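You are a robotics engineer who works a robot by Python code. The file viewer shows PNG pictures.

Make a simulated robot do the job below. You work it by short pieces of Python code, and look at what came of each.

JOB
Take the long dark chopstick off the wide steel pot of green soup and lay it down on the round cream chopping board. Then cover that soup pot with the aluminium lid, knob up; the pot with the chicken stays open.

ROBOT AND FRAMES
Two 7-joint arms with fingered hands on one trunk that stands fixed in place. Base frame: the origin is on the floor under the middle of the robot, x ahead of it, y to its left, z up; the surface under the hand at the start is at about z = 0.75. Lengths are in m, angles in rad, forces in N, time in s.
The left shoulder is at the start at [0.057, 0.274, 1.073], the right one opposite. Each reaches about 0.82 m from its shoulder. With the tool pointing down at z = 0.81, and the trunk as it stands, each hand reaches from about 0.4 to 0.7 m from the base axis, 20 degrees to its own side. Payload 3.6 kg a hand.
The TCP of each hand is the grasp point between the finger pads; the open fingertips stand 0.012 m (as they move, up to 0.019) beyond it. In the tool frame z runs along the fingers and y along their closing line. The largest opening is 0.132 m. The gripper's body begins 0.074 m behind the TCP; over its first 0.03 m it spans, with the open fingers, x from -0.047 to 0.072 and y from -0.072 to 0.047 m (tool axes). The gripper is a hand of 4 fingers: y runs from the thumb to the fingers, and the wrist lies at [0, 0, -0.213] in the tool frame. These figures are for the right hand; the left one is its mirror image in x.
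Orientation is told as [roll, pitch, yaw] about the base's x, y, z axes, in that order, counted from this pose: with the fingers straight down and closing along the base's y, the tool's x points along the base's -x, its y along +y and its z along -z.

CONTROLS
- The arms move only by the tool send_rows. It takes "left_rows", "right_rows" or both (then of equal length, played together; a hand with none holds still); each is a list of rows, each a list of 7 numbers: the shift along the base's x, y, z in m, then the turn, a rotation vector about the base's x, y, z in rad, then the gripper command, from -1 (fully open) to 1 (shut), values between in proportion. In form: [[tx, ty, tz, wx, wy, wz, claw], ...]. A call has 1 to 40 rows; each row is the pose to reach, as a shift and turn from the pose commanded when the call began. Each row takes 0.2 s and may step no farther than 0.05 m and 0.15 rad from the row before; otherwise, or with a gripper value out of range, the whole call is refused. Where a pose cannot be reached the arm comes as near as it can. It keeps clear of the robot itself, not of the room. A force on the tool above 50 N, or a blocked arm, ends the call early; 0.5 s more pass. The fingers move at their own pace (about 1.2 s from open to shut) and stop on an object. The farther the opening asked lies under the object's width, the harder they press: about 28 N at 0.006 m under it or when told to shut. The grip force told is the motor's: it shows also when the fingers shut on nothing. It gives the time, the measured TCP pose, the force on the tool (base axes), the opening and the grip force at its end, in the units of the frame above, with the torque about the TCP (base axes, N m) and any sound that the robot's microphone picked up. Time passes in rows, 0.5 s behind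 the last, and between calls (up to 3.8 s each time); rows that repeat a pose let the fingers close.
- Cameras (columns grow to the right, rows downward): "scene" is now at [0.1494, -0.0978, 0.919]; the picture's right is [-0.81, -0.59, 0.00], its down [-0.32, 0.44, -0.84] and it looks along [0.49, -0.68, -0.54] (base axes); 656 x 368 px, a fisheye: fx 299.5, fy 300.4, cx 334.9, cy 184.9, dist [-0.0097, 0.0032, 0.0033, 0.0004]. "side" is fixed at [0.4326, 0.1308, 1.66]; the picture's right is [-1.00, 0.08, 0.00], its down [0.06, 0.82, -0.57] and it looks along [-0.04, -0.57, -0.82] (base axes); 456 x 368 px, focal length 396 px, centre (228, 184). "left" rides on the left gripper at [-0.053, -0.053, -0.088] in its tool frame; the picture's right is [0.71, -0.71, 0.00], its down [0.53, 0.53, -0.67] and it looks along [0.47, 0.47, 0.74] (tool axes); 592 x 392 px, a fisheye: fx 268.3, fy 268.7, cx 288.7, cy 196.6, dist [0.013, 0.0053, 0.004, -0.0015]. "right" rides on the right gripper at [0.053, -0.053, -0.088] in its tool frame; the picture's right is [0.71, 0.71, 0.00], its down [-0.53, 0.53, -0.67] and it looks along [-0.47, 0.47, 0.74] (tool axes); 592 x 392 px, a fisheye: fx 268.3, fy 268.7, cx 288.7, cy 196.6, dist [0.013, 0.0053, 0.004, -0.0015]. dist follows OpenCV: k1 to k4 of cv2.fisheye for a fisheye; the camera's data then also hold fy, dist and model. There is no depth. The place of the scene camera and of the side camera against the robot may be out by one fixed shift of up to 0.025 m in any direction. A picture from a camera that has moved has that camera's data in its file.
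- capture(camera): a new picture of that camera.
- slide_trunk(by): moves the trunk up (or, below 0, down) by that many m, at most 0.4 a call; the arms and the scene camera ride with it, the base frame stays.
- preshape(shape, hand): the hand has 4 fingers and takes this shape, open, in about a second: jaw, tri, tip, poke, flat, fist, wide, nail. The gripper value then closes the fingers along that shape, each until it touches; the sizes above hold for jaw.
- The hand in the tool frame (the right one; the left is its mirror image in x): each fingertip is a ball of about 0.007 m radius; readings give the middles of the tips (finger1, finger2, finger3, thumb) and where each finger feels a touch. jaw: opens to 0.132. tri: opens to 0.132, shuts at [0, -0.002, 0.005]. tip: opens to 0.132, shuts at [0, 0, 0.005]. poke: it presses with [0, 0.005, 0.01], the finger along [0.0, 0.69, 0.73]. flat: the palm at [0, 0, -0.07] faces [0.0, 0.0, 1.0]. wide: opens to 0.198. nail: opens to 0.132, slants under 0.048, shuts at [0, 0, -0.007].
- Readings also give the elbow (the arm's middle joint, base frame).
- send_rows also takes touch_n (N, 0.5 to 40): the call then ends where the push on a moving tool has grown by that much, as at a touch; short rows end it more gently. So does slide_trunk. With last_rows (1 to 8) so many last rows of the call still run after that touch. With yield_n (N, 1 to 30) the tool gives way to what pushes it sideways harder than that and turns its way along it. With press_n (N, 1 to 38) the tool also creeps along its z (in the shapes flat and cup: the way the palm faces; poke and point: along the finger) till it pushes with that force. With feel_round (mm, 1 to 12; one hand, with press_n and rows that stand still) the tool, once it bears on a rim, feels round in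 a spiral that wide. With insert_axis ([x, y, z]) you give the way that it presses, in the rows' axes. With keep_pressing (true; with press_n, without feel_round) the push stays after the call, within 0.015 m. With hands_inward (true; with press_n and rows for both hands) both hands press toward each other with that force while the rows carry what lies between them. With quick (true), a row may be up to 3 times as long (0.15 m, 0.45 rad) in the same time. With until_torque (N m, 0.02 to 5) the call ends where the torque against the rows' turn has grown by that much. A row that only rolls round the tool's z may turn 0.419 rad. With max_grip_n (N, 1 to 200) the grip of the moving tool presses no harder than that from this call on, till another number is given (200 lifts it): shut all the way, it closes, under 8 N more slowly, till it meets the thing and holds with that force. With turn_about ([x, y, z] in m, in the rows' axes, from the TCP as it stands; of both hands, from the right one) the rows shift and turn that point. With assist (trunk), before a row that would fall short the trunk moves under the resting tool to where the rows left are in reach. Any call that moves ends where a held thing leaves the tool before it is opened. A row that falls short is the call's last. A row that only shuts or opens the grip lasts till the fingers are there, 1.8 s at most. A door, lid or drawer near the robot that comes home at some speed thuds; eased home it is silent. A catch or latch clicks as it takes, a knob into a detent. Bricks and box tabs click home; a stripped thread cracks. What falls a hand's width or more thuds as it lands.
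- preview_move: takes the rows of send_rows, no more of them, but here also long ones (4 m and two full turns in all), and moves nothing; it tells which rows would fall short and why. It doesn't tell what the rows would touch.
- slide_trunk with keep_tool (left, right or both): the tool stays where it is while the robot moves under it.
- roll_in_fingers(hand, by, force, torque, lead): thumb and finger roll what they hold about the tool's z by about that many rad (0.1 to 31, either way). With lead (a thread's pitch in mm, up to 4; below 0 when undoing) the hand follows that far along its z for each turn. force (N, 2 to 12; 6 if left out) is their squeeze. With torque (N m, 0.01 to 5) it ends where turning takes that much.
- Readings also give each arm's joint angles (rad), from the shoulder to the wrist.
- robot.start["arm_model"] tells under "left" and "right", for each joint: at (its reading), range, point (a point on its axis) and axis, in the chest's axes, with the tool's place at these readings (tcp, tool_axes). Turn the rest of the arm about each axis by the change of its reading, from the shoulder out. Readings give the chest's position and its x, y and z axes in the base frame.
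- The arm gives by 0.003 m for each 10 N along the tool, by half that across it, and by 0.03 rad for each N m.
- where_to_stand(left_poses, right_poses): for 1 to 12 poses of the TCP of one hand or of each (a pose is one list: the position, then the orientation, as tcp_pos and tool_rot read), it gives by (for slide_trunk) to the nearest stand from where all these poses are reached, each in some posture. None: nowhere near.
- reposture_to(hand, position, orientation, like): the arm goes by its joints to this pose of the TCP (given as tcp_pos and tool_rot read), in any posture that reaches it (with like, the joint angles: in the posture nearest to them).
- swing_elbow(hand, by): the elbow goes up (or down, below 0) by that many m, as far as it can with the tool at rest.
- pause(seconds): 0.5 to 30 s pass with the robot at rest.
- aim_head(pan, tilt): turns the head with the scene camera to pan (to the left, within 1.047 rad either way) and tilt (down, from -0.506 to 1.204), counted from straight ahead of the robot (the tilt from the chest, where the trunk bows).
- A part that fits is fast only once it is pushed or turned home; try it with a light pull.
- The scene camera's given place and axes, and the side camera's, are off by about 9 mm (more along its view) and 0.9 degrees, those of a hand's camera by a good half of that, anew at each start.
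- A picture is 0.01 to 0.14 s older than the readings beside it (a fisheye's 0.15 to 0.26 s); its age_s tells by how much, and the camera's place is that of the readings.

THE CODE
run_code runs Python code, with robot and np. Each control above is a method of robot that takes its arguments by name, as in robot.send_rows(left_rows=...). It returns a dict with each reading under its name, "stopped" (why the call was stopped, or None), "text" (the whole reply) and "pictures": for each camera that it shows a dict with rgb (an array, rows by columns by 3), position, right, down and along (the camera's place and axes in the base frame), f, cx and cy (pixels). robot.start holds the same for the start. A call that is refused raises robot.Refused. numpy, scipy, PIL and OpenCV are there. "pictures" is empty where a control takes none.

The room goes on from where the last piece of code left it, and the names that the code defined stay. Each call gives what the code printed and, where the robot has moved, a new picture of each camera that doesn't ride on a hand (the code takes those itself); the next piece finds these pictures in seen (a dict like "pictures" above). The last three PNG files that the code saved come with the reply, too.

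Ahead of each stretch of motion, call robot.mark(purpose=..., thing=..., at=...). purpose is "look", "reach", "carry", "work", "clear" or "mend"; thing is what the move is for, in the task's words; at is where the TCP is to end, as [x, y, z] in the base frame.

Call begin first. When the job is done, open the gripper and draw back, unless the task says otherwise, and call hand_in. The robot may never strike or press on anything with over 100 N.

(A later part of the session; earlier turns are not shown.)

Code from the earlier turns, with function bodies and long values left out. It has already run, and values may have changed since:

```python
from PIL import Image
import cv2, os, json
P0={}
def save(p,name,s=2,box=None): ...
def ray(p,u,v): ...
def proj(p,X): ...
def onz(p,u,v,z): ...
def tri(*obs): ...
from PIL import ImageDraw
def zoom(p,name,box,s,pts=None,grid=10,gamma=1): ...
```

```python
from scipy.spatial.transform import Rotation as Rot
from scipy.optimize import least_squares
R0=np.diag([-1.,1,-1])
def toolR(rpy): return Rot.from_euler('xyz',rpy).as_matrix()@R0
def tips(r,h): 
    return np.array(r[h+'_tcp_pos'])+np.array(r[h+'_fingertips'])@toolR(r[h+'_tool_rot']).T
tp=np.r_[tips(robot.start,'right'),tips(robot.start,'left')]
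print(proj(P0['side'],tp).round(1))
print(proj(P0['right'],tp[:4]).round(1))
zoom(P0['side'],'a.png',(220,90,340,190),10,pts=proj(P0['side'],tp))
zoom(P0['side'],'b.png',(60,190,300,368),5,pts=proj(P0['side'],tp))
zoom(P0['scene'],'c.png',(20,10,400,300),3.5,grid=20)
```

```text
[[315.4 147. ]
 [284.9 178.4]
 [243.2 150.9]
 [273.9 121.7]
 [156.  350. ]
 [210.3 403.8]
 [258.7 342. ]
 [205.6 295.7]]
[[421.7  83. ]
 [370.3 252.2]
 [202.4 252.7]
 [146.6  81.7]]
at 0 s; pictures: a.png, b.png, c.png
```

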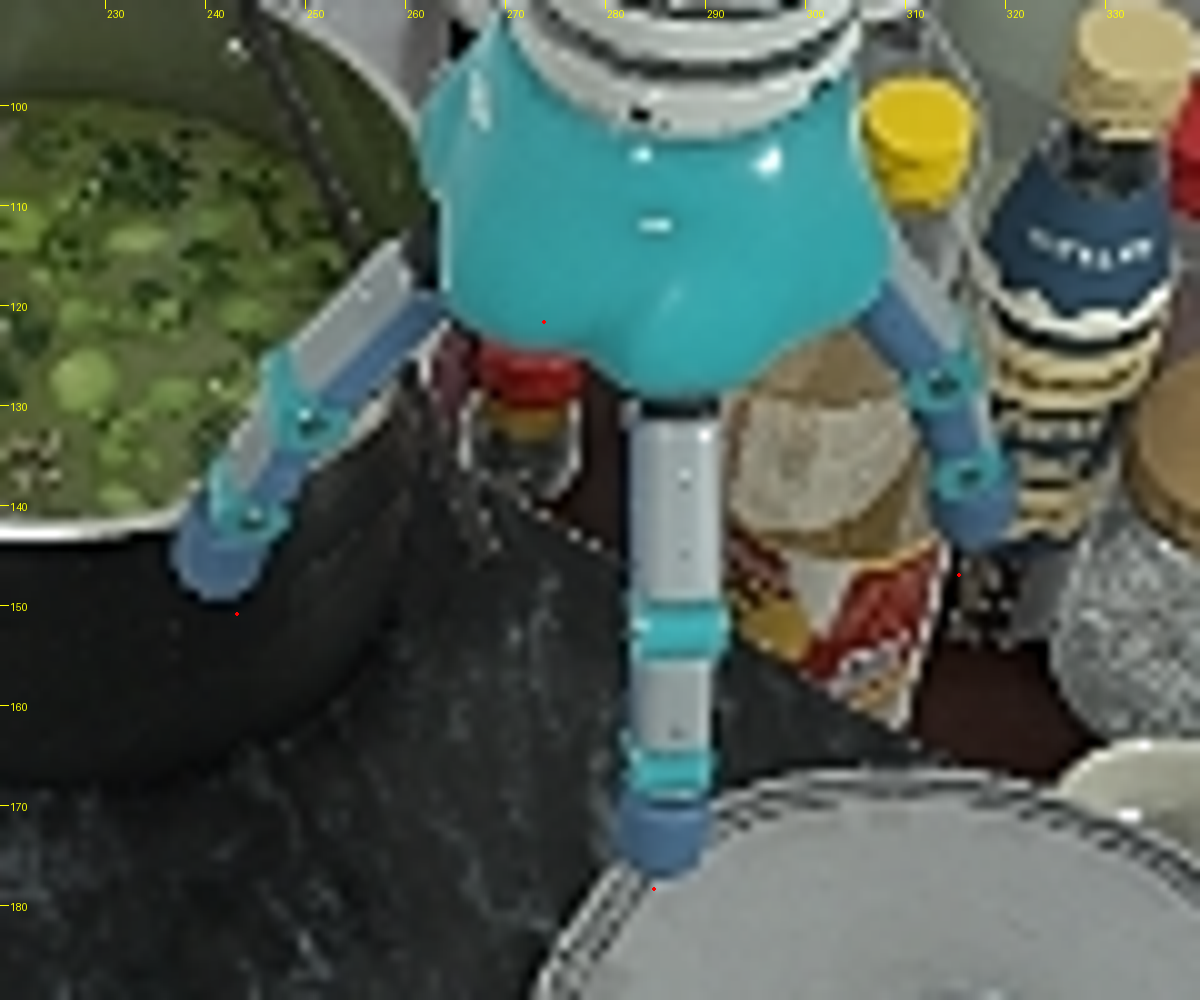

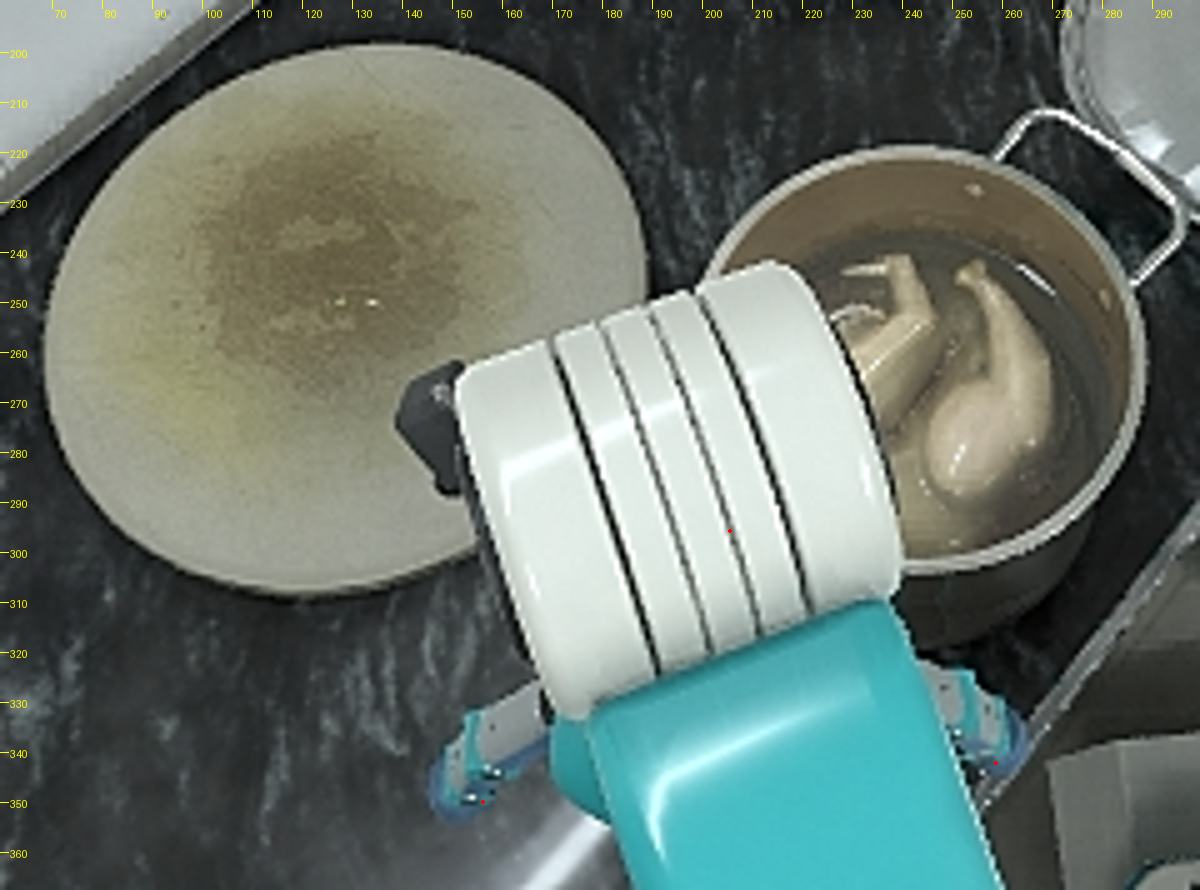

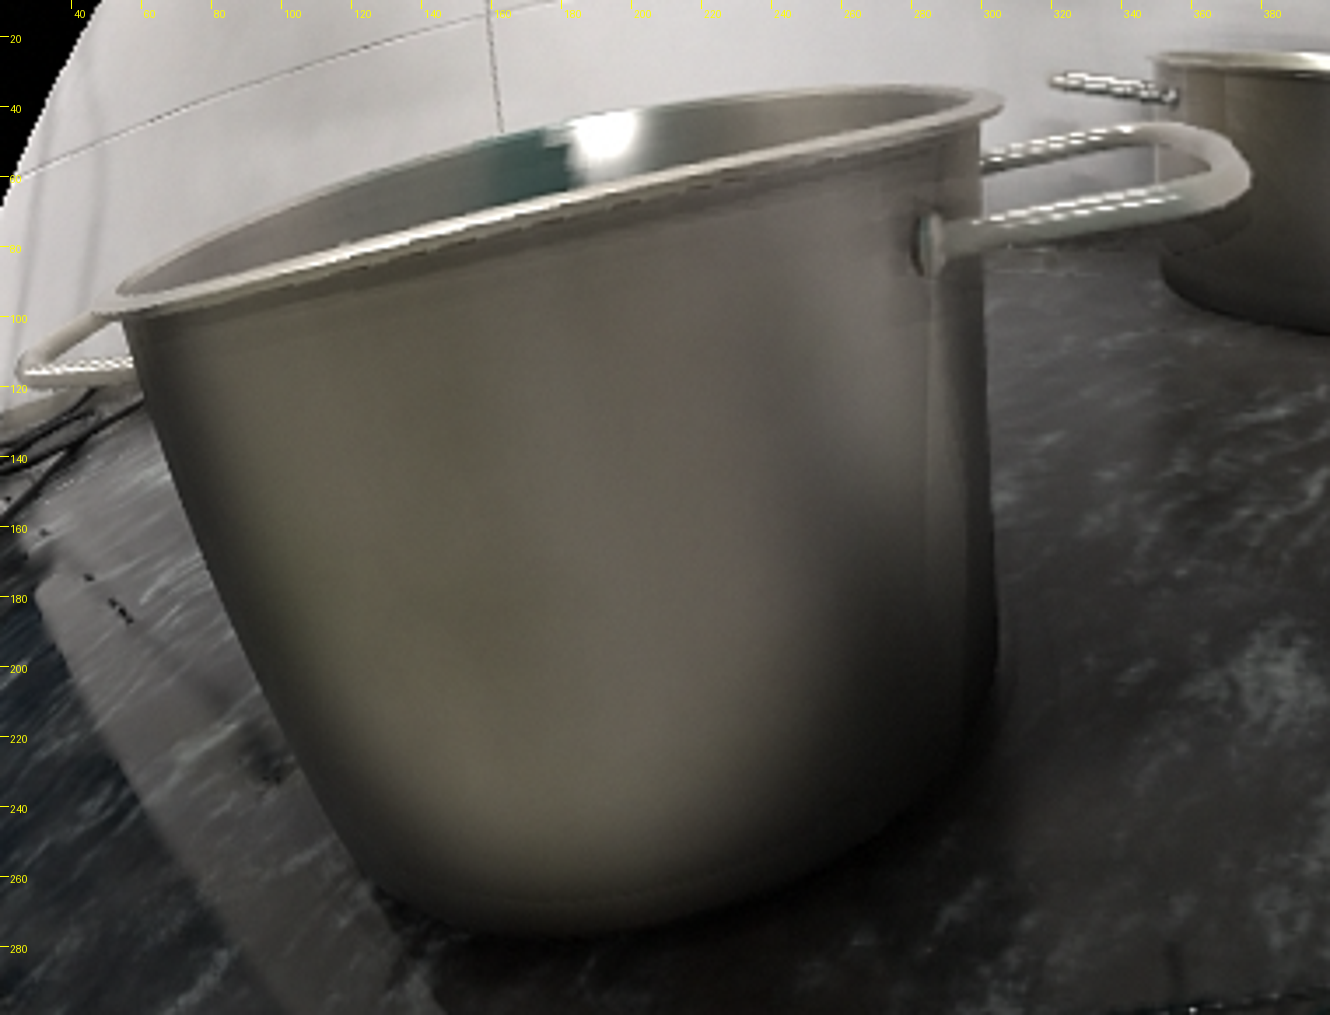

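```python
def Z(box,s,pts): return np.array(pts,float)/s+np.array(box)-.5
PICS={'side0':('side',P0['side']),'scene0':('scene',P0['scene']),'right0':('right',P0['right'])}
CIRC=[
('soup','side0',Z((160,50),8,[(200,510),(215,440),(260,372),(340,320),(430,296),(520,290),(620,300),(720,333),(790,385),(215,590),(270,665),(350,722),(440,748),(530,755),(600,750)])),
('soup','right0',Z((10,0),7,[(60,340),(130,420),(220,490),(310,524),(400,532),(500,512),(600,462),(700,380),(780,275),(840,150),(884,10)])),
('soup','scene0',Z((310,5),7,[(265,150),(1102,220),(400,172),(600,192),(800,212),(1000,226),(400,139),(600,140),(800,162),(1040,202)])),
('lid','side0',Z((260,155),10,[(120,430),(135,330),(200,222),(370,130),(500,115),(620,130),(760,190),(880,285),(950,400),(980,510),(950,640),(860,750),(740,812),(600,832),(470,815),(150,565)])),
('lid','scene0',Z((390,110),6,[(104,300),(125,215),(250,145),(430,119),(600,135),(800,185),(1000,285),(1150,395),(1235,520),(1255,620),(1220,730),(1130,805),(980,833),(800,803),(600,748),(400,655),(220,525),(120,400)])),
('lid','right0',Z((130,0),4,[(545,10),(600,70),(700,122),(830,147),(930,130),(1020,85),(1090,15)])),
('board','side0',Z((60,190),5,[(44,350),(70,240),(150,135),(260,67),(380,43),(490,60),(580,120),(635,200),(648,270),(60,440),(130,535),(220,582),(320,592),(420,572)])),
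('board','right0',Z((130,0),4,[(110,553),(200,550),(300,570),(400,625),(470,700),(505,780),(503,860),(460,930),(380,972),(170,950)])),
('chick','side0',Z((60,190),5,[(705,275),(760,200),(840,155),(920,144),(1000,160),(1080,210),(1130,285),(1148,370),(1125,460),(1060,530),(980,567),(920,575)])),
('chick','right0',Z((130,0),4,[(509,770),(530,680),(600,600),(700,552),(820,534),(920,550),(1000,597),(1050,670),(1055,750),(1020,840),(940,915),(850,953),(760,965),(660,950),(570,900),(520,830)])),
('chick','scene0',Z((20,10),3.5,[(92,310),(130,282),(300,192),(500,130),(700,97),(880,84),(970,90),(1003,105),(960,128),(800,160),(600,203),(400,252),(200,305)])),
]
PTS=[('far','side0',(233.2,64.8)),('far','scene0',(452.5,29)),('knob','side0',(315.8,194.3)),('knob','scene0',(512.5,151.5))]
KNOWN=[('side0',tp[0],(316.5,140.2),1.5),('side0',tp[1],(285.3,173.3),1.5),('side0',tp[2],(241.2,145.3),1.5),('side0',tp[4],(151,348),2),('side0',tp[6],(260,339),2)]
C0={'soup':[.37,-.66,.89,.12],'lid':[.15,-.42,.76,.12],'board':[.63,-.3,.77,.15],'chick':[.35,-.2,.9,.11]}
X0={'far':[.34,-.83,.9],'knob':[.15,-.425,.79]}
def corr(p,e):
    R=np.array([p['right'],p['down'],p['along']]).T
    q=dict(p); q['position']=np.array(p['position'])+R@e[:3]
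    R2=R@Rot.from_rotvec(e[3:]).as_matrix(); q['right'],q['down'],q['along']=R2.T
    return q
th=np.linspace(0,2*np.pi,361)
def circ(c): return np.c_[c[0]+c[3]*np.cos(th),c[1]+c[3]*np.sin(th),np.full_like(th,c[2])]
def dpoly(L,q):
    a=L[:-1];b=L[1:];ab=b-a
    t=np.clip(((q[:,None]-a)*ab).sum(2)/(ab**2).sum(1),0,1)
    v=q[:,None]-(a+t[...,None]*ab); d=np.linalg.norm(v,axis=2); i=d.argmin(1); k=np.arange(len(q))
    return d[k,i]*np.sign(ab[i,0]*v[k,i,1]-ab[i,1]*v[k,i,0])
LINES=[];L0={}
def solve(verbose=True):
    global E,C,X,LL
    cams=['side','scene','right']; cn=list(C0); xn=list(X0); ln=list(L0)
    def unp(x):
        E={c:x[6*i:6*i+6] for i,c in enumerate(cams)}; o=18
        C={c:x[o+4*i:o+4*i+4] for i,c in enumerate(cn)}; o+=4*len(cn)
        X={c:x[o+3*i:o+3*i+3] for i,c in enumerate(xn)}
        return E,C,X
    def res(x,show=False):
        E,C,X=unp(x); Q={k:corr(p,E[c]) for k,(c,p) in PICS.items()}; r=[]
        for c in cams:
            s=(.004,.006) if c=='right' else (.012,.011)
            r+=[E[c][:3]/s[0],E[c][3:]/s[1]]
        for n,k,q in CIRC:
            d=dpoly(proj(Q[k],circ(C[n])),q); r.append(d/1.0)
            if show: print(n,k,np.sqrt((d**2).mean()).round(2),d.mean().round(2))
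        for n,k,q in PTS:
            d=proj(Q[k],X[n])[0]-q; r.append(d/.7)
            if show: print(n,k,d.round(2))
        for (n1,n2),k,q in LINES:
            L=X[n1]+np.linspace(-.1,1.1,40)[:,None]*(X[n2]-X[n1])
            d=dpoly(proj(Q[k],L),np.array(q,float)); r.append(d/.7)
            if show: print('line',k,d.round(2))
        for k,W,q,s in KNOWN:
            d=proj(Q[k],W)[0]-q; r.append(d/s)
            if show: print('known',k,d.round(2))
        return np.concatenate(r)
    x0=np.r_[np.zeros(18),np.ravel([C0[c] for c in cn]),np.ravel([X0[c] for c in xn])]
    s=least_squares(res,x0,x_scale=.01,loss='soft_l1',f_scale=2)
    res(s.x,verbose); E,C,X=unp(s.x)
    sd=unp(np.sqrt(np.diag(np.linalg.inv(s.jac.T@s.jac))))
    for D,S in zip((E,C,X),sd):
        for k in D: print(k,D[k].round(4),'+-',S[k].round(4))
np.set_printoptions(suppress=True,linewidth=160)
solve()
```

```text
soup side0 0.39 -0.12
soup right0 0.26 0.07
soup scene0 0.49 0.29
lid side0 0.35 -0.05
lid scene0 0.81 0.23
lid right0 0.67 -0.33
board side0 0.22 -0.1
board right0 0.65 0.18
chick side0 0.25 0.12
chick right0 0.51 -0.11
chick scene0 0.81 0.17
far side0 [-0.51  0.26]
far scene0 [ 0.45 -0.15]
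knob side0 [-0.27  0.11]
knob scene0 [ 0.12 -0.01]
known side0 [-1.19  1.31]
known side0 [-0.86 -0.11]
known side0 [ 0.81 -0.12]
known side0 [ 1.98 -0.35]
known side0 [-1.94  0.48]
side [-0.004   0.0046  0.0138 -0.007   0.0094 -0.0032] +- [0.0039 0.0041 0.0045 0.0052 0.0051 0.0045]
scene [-0.0016  0.0048  0.0277 -0.0094  0.0096  0.0094] +- [0.0029 0.0038 0.0031 0.0025 0.0051 0.0043]
right [-0.0002  0.0018  0.0044  0.0011  0.0064 -0.0002] +- [0.0025 0.0038 0.0025 0.0042 0.0048 0.0041]
soup [ 0.3749 -0.6391  0.8712  0.1106] +- [0.0027 0.0052 0.0046 0.0013]
lid [ 0.1528 -0.4166  0.7559  0.1131] +- [0.0028 0.0036 0.0052 0.0011]
board [ 0.6333 -0.3092  0.7612  0.1451] +- [0.0034 0.0033 0.0057 0.0013]
chick [ 0.3698 -0.2091  0.8809  0.0951] +- [0.002  0.0023 0.0044 0.0008]
far [ 0.337  -0.8299  0.8756] +- [0.0037 0.0078 0.005 ]
knob [ 0.1541 -0.4175  0.7802] +- [0.0029 0.0047 0.0053]
at 0 s; pictures: none, as the robot has not moved
```

```python
PTS+=[('near','scene0',(441.2,33))]
X0['near']=[.28,-.58,.876]
LINES.append((('far','near'),'side0',Z((160,50),8,[(640,240),(685,335),(725,425),(762,505)])))
solve(False)
Q={k:corr(p,E[c]) for k,(c,p) in PICS.items()}
print(np.linalg.norm(X['far']-X['near']))
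for uv in [(0,281),(60,228),(170,141)]: print('wall base',onz(Q['side0'],*uv,.75))
for uv in [(268,139),(311,164),(368,199),(330,248),(257,350)]: print('edge',onz(Q['side0'],*uv,.75))
for uv in [(456,98.5),(490,118)]: print('edge s',onz(Q['scene0'],*uv,.75))
zoom(P0['scene'],'a.png',(420,10,480,50),20,grid=5)
zoom(P0['scene'],'b.png',(480,130,545,185),18,grid=5)
save(P0['scene'],'c.png',2)
```

```text
side [-0.004   0.0045  0.0138 -0.0071  0.0094 -0.0033] +- [0.0039 0.0041 0.0045 0.0052 0.0051 0.0045]
scene [-0.0017  0.0048  0.0277 -0.0094  0.0098  0.0096] +- [0.0029 0.0038 0.0031 0.0025 0.005  0.0042]
right [-0.0002  0.0018  0.0044  0.0012  0.0064 -0.0002] +- [0.0025 0.0038 0.0025 0.0042 0.0048 0.0041]
soup [ 0.3749 -0.639   0.8712  0.1106] +- [0.0027 0.0052 0.0046 0.0013]
lid [ 0.1527 -0.4166  0.7559  0.1131] +- [0.0028 0.0036 0.0052 0.0011]
board [ 0.6332 -0.3092  0.7612  0.1452] +- [0.0034 0.0033 0.0057 0.0013]
chick [ 0.3698 -0.2091  0.8808  0.0951] +- [0.002  0.0023 0.0044 0.0008]
far [ 0.3368 -0.83    0.8757] +- [0.0035 0.0078 0.005 ]
knob [ 0.1541 -0.4175  0.7802] +- [0.0029 0.0047 0.0053]
near [ 0.2623 -0.4665  0.8808] +- [0.0114 0.0421 0.005 ]
0.37103622983895634
wall base [ 0.93154448 -0.25353093  0.75      ]
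wall base [ 0.81435878 -0.38475812  0.75      ]
wall base [ 0.53655493 -0.65533988  0.75      ]
edge [ 0.24532652 -0.6419002   0.75      ]
edge [ 0.13576593 -0.53964787  0.75      ]
edge [ 0.00620717 -0.41133932  0.75      ]
edge [ 0.14107146 -0.27732209  0.75      ]
edge [ 0.35082789 -0.05494753  0.75      ]
edge s [ 0.27754218 -0.6731941   0.75      ]
edge s [ 0.20052004 -0.60821684  0.75      ]
at 0 s; pictures: a.png, b.png, c.png
```

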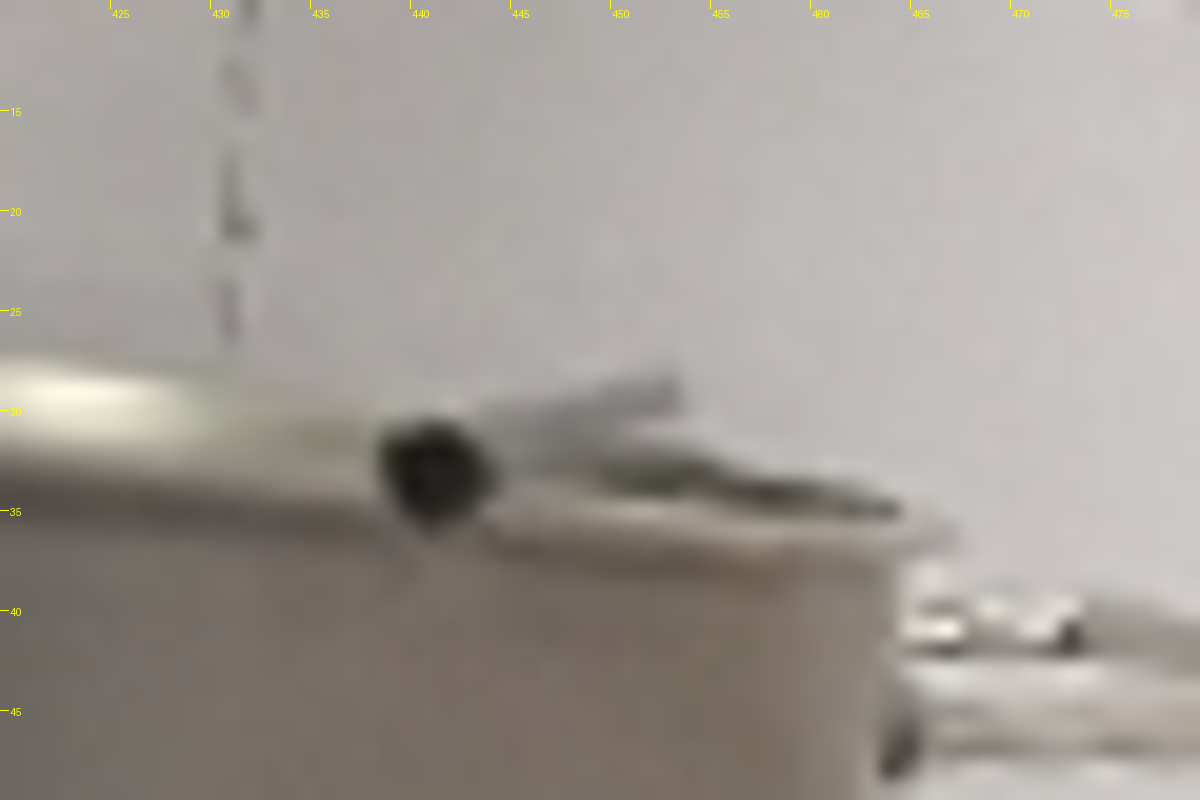

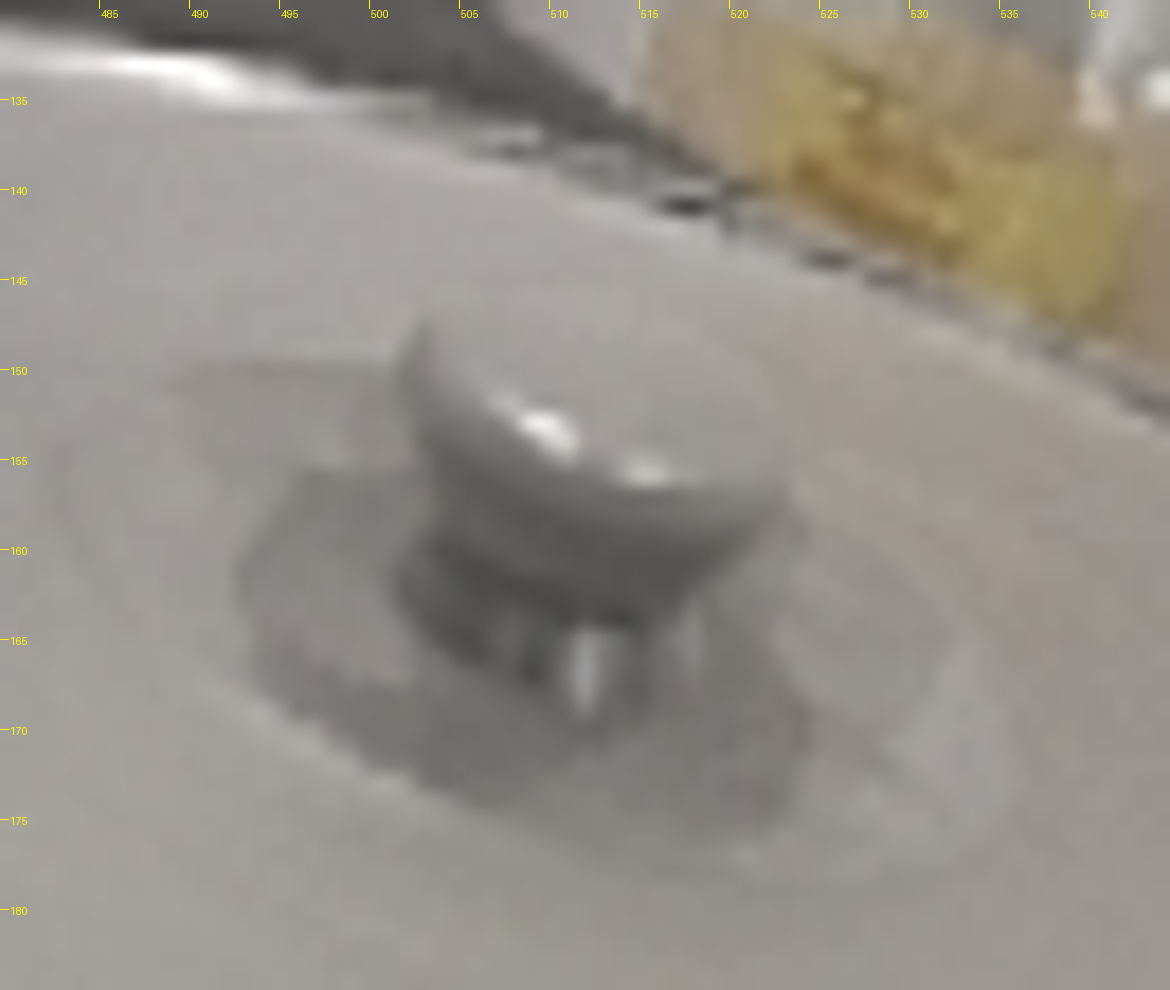

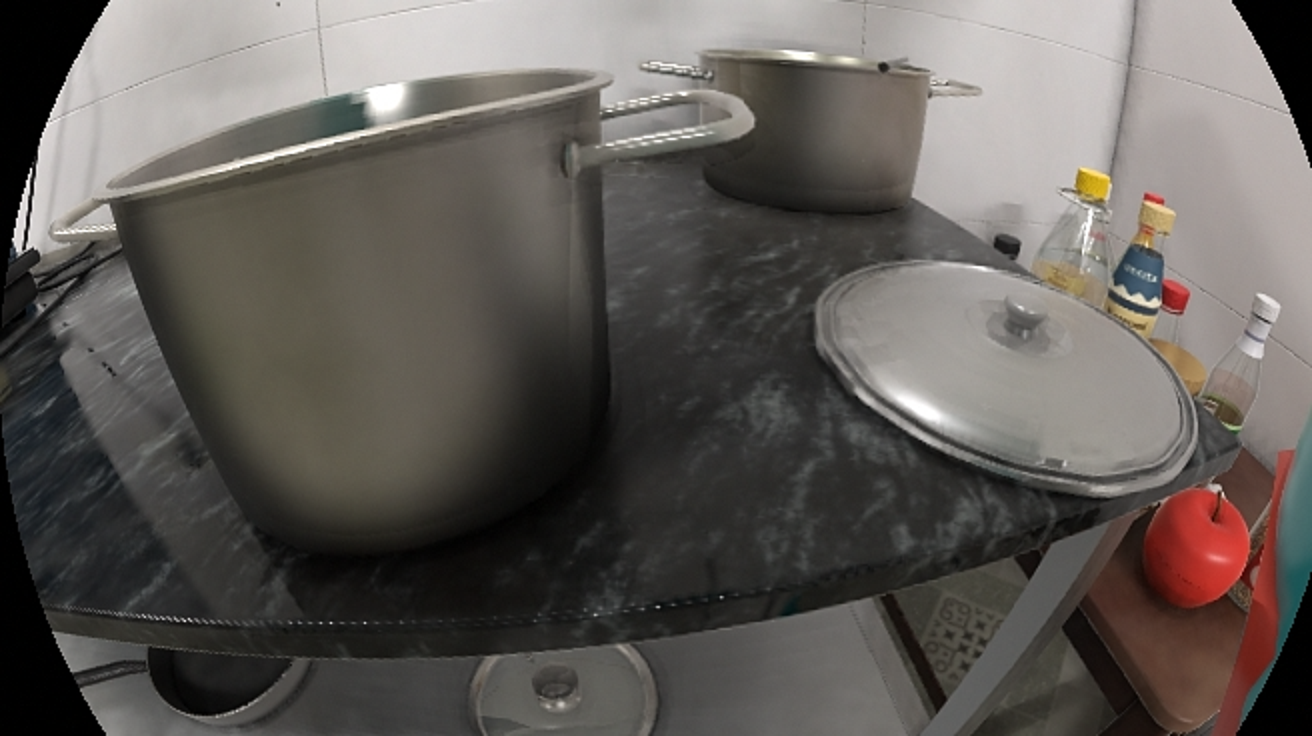

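```python
d2r=np.pi/180
poses={'stick':[.30,-.65,.88,0,0,101.5*d2r],'board':[.633,-.309,.77,0,0,45.5*d2r]}
for y in (0,45,90,135):
    poses['lid%d'%y]=[.154,-.417,.777,0,0,y*d2r]; poses['pot%d'%y]=[.375,-.639,.895,0,0,y*d2r]
for k,v in poses.items():
    r=robot.where_to_stand(right_poses=[v]); print(k,r['text'])
print(robot.where_to_stand(right_poses=list(poses.values()))['text'])
s=np.array(robot.start['right_tcp_pos'])
def pv(lst):
    rows=[[*(np.array(p[:3])-s),0,0,p[5],0] for p in lst]
    print(robot.preview_move(right_rows=rows)['text'])
up=lambda p,z:[p[0],p[1],z]+list(p[3:])
pv([up(poses['stick'],.96),poses['stick'],up(poses['stick'],.95),up(poses['board'],.93),poses['board'],up(poses['board'],.95),up(poses['lid45'],.95),poses['lid45']])
```

```text
stick by: 0.0
board by: -0.2
lid0 by: 0.1
pot0 by: 0.0
lid45 by: 0.1
pot45 by: 0.0
lid90 by: 0.1
pot90 by: 0.0
lid135 by: 0.1
pot135 by: 0.0
by: -0.3
right hand would fall short: row 7, 8 (row 7: joint 2, 4 at its end (1 is at the shoulder); short by 0.073 m and 0.0 rad; the last pose is in reach with the trunk moved by 0.1 m; with assist the robot looks for a place from which the rows are in reach)
right fingertips at the last pose, as now bent (base frame): [[0.101, -0.468, 0.773], [0.101, -0.366, 0.773], [0.203, -0.366, 0.773], [0.204, -0.469, 0.773]]
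at 0 s; pictures: scene, side
```

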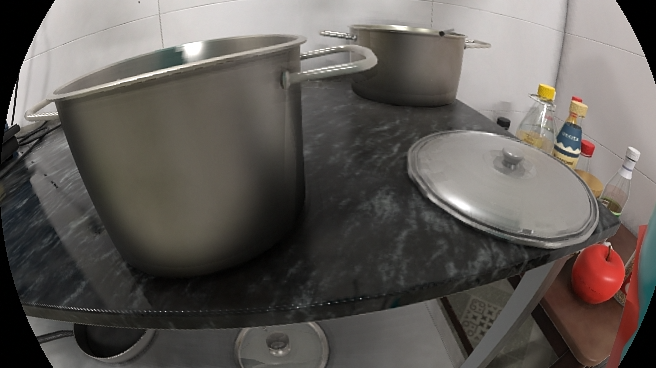

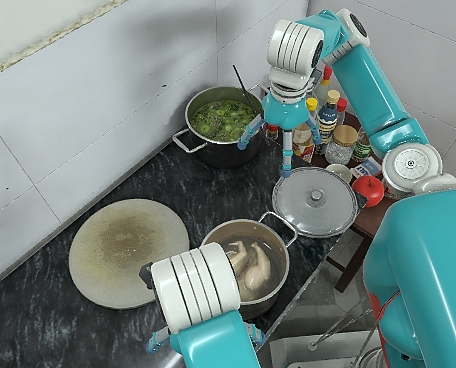

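```python
from scipy.interpolate import CubicSpline, PchipInterpolator
g_of=lambda w: float(np.clip(1-2*w/.132,-1,1))
CMD={'p':np.array(robot.start['right_tcp_pos']),'yaw':0.,'g':-1.}
def plan(wps,g=None,step=.035,astep=.13,nmin=3,gfrac=1.):
    # wps: [x,y,z,yaw]; smooth path through them with eased ends
    W=np.array([[*CMD['p'],CMD['yaw']]]+[list(w) for w in wps],float)
    cost=lambda D:np.maximum(np.linalg.norm(D[:,:3],axis=1)/step,np.abs(D[:,3])/astep)
    t=np.r_[0,np.cumsum(cost(np.diff(W,axis=0))+1e-6)]
    F=PchipInterpolator(t,W)(np.linspace(0,t[-1],600))
    c=np.r_[0,np.cumsum(cost(np.diff(F,axis=0)))]
    n=max(nmin,int(np.ceil(c[-1]))+2)
    v=np.ones(n); v[0]=.4; v[-1]=.3
    if n>3: v[1]=.8; v[-2]=.65
    s=np.cumsum(v)/v.sum()*c[-1]
    Pp=np.array([np.interp(s,c,F[:,i]) for i in range(4)]).T
    g=CMD['g'] if g is None else g
    gs=CMD['g']+(g-CMD['g'])*np.clip(np.arange(1,n+1)/n/gfrac,0,1)
    return [[*map(float,q[:3]-CMD['p']),0.,0.,float(q[3]-CMD['yaw']),float(gg)] for q,gg in zip(Pp,gs)]
def show(r):
    for k in ['stopped','clock','right_tcp_pos','right_tool_rot','right_ft_force','right_torque','right_finger_gap','right_grip_force','right_fingertips','right_joint angles','right_elbow','chest position']:
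        if k in r: print(k,r[k])
    for k in r:
        if ('touch' in k or 'sound' in k or 'feel' in k): print(k,r[k])
def go(rows,**kw):
    global R_
    r=robot.send_rows(right_rows=rows,**kw); R_=r
    if r['stopped'] is None:
        CMD['p']=CMD['p']+np.array(rows[-1][:3]); CMD['yaw']+=rows[-1][5]; CMD['g']=rows[-1][6]
    else:
        CMD['p']=np.array(r['right_tcp_pos']); CMD['g']=rows[-1][6]; print('STOP',r['text'])
    show(r); return r
def cap(c): return robot.capture(camera=c)['pictures'][c]
H=[.300,-.648,.965]
robot.mark(purpose='reach',thing='long dark chopstick',at=[.300,-.648,.876])
r=robot.preshape(shape='tip',hand='right'); print(r['text'])
rows=plan([[.298,-.56,1.02,70*d2r],[*H,101.5*d2r]],g=g_of(.04))
print(len(rows)); pr=robot.preview_move(right_rows=rows)['text']; print(pr)
if 'fall short' not in pr or 'no row' in pr.lower():
    r=go(rows)
    P1={c:cap(c) for c in ['right','side','scene']}; R1=r
    save(P1['right'],'a.png',2.5); save(P1['side'],'b.png',3)
```

```text
clock: 0.9
left_tcp_pos: [0.452, -0.0038, 1.073]
left_tool_rot: [0.0, 0.002, 0.0]
left_ft_force: [-0.3, 0.7, 0.3]
left_torque: [0.04, -0.02, -0.02]
left_finger_gap: 0.1318
left_grip_force: 0.1
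left_shape: jaw
left_fingertips: [[-0.0729, -0.0003, 0.0054], [0.0, 0.0725, 0.0048], [0.0728, 0.0007, 0.0046], [0.0004, -0.0728, 0.0052]]
left_joint angles: [1.991, 0.433, -1.086, 1.204, -1.293, 1.89, -0.29]
left_elbow: [0.346, 0.2462, 1.1905]
right_tcp_pos: [0.2917, -0.3656, 1.0636]
right_tool_rot: [-0.002, 0.001, 0.0]
right_ft_force: [0.5, -0.2, -0.4]
right_torque: [0.03, -0.01, 0.02]
right_finger_gap: 0.1317
right_grip_force: 0.1
right_shape: tip
right_fingertips: [[0.0938, 0.0, -0.0077], [-0.0004, 0.0722, 0.0048], [-0.0939, -0.0002, -0.0071], [0.0001, -0.0734, 0.0048]]
right_joint angles: [1.171, 1.67, -0.318, 2.169, -0.941, 2.011, 2.597]
right_elbow: [0.1376, -0.57, 1.1399]
trunk travel left (down, up): [-0.325, 0.351]
chest position: [0.0176, -0.0003, 1.0476]
chest axes: [[0.9969, 0.0002, -0.0786], [-0.0002, 1.0, 0.0001], [0.0786, 0.0, 0.9969]]
head pan, tilt: [-0.942, 0.572]
16
every row is in reach
right fingertips at the last pose, as now bent (base frame): [[0.317, -0.74, 0.973], [0.227, -0.663, 0.961], [0.279, -0.556, 0.973], [0.369, -0.634, 0.961]]
stopped None
clock 5.3
right_tcp_pos [0.2982, -0.6484, 0.9664]
right_tool_rot [0.001, -0.001, 1.773]
right_ft_force [0.0, -0.5, 0.3]
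right_torque [0.02, 0.0, -0.02]
right_finger_gap 0.0405
right_grip_force 0.0
right_fingertips [[0.0913, -0.0001, -0.005], [-0.0003, 0.0267, 0.0049], [-0.0909, 0.0001, -0.0042], [-0.0005, -0.0278, 0.0051]]
right_joint angles [1.004, 2.143, -1.082, 1.6, -1.115, 1.494, -0.424]
right_elbow [0.0225, -0.5607, 1.1897]
chest position [0.0175, -0.0002, 1.0473]
at 5 s; pictures: scene, side, a.png, b.png
```

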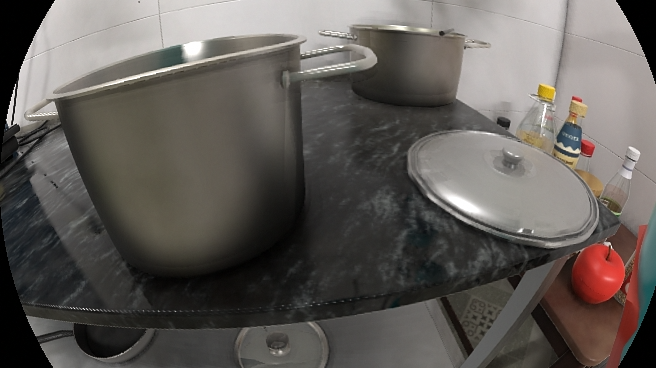

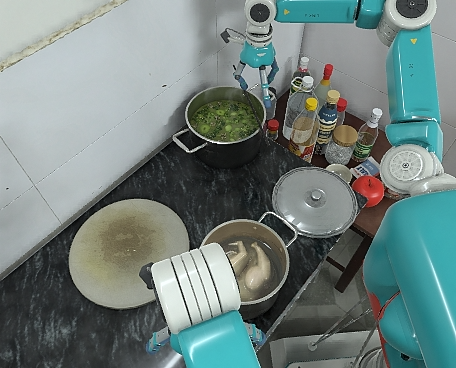

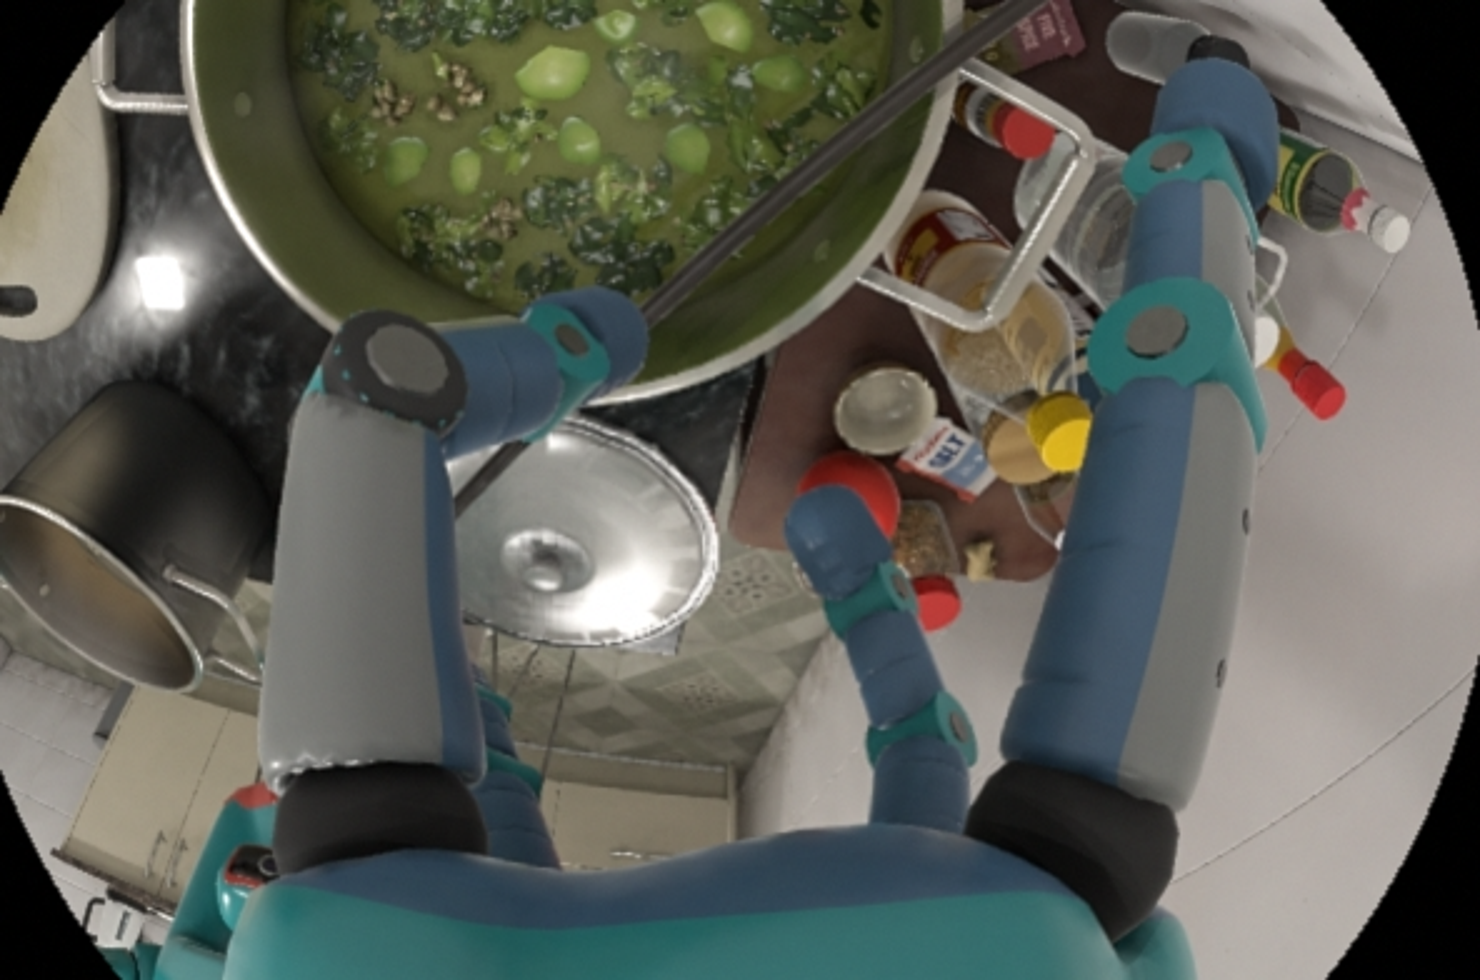

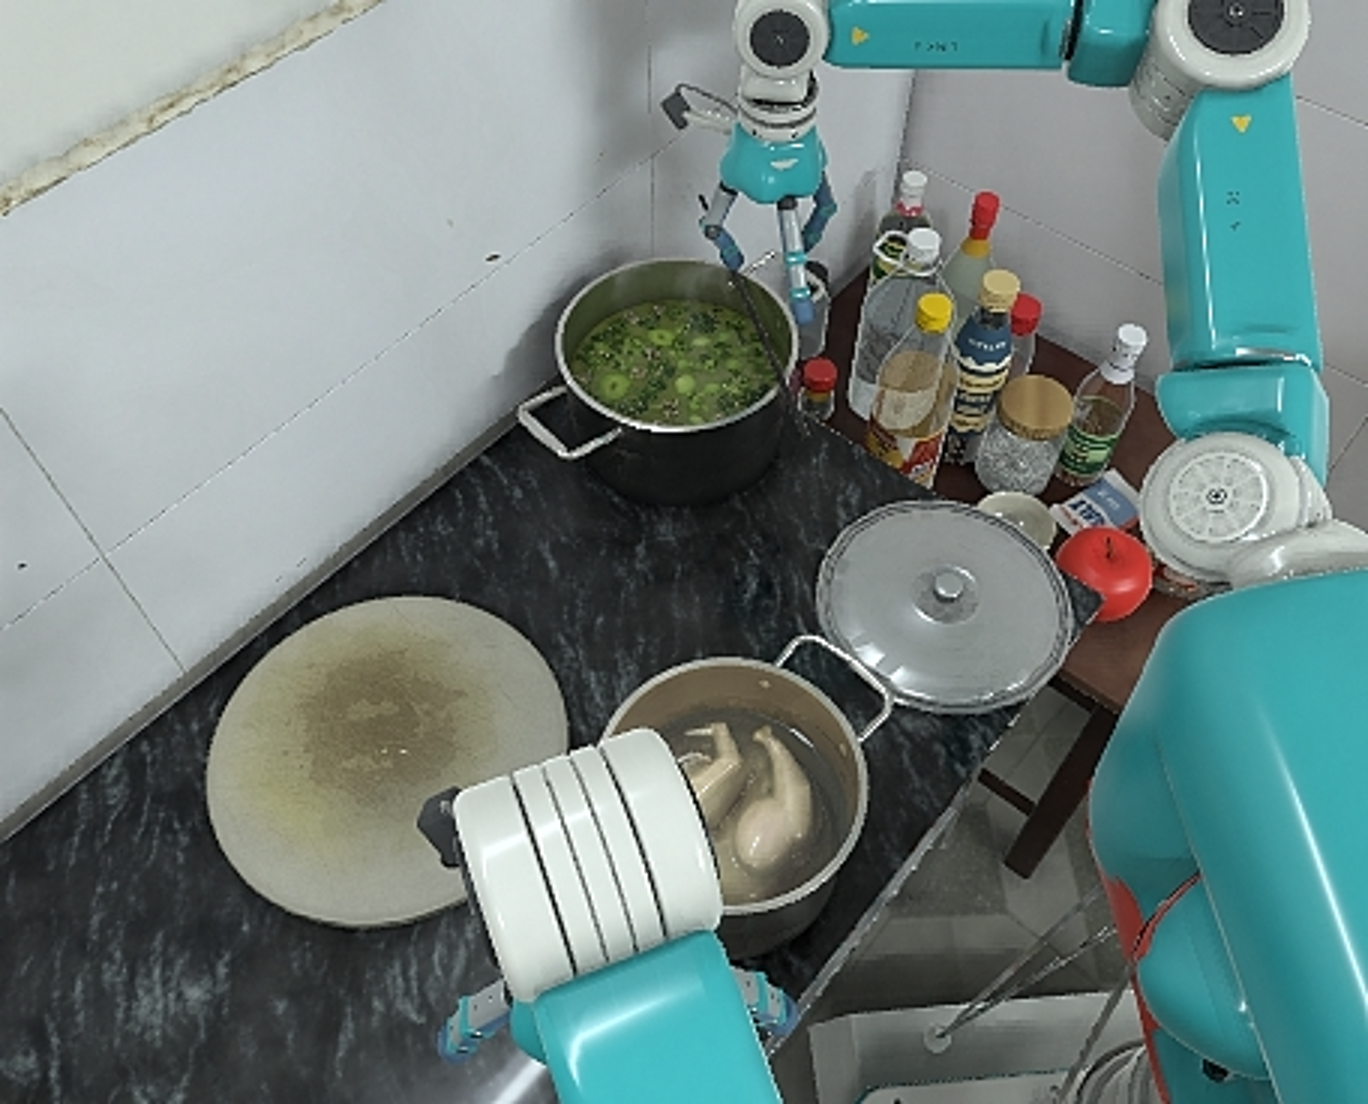

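```python
Qr=corr(P1['right'],E['right']); Qs=corr(P1['side'],E['side'])
L=X['far']+np.linspace(0,1,30)[:,None]*(X['near']-X['far'])
pts=np.r_[proj(Qr,circ(C['soup'])[::6]),proj(Qr,L),proj(Qr,circ(C['lid'])[::8]),proj(Qr,X['knob'])]
zoom(P1['right'],'a.png',(240,0,440,170),7,pts=pts,gamma=.8)
zoom(P1['right'],'b.png',(60,0,300,270),4.5,pts=pts,gamma=.8)
tp1=tips(R1,'right')
zoom(P1['side'],'c.png',(215,50,295,155),11,pts=np.r_[proj(Qs,tp1),proj(Qs,L[[0,-1]])],gamma=.6)
```

```text
at 5 s; pictures: a.png, b.png, c.png
```

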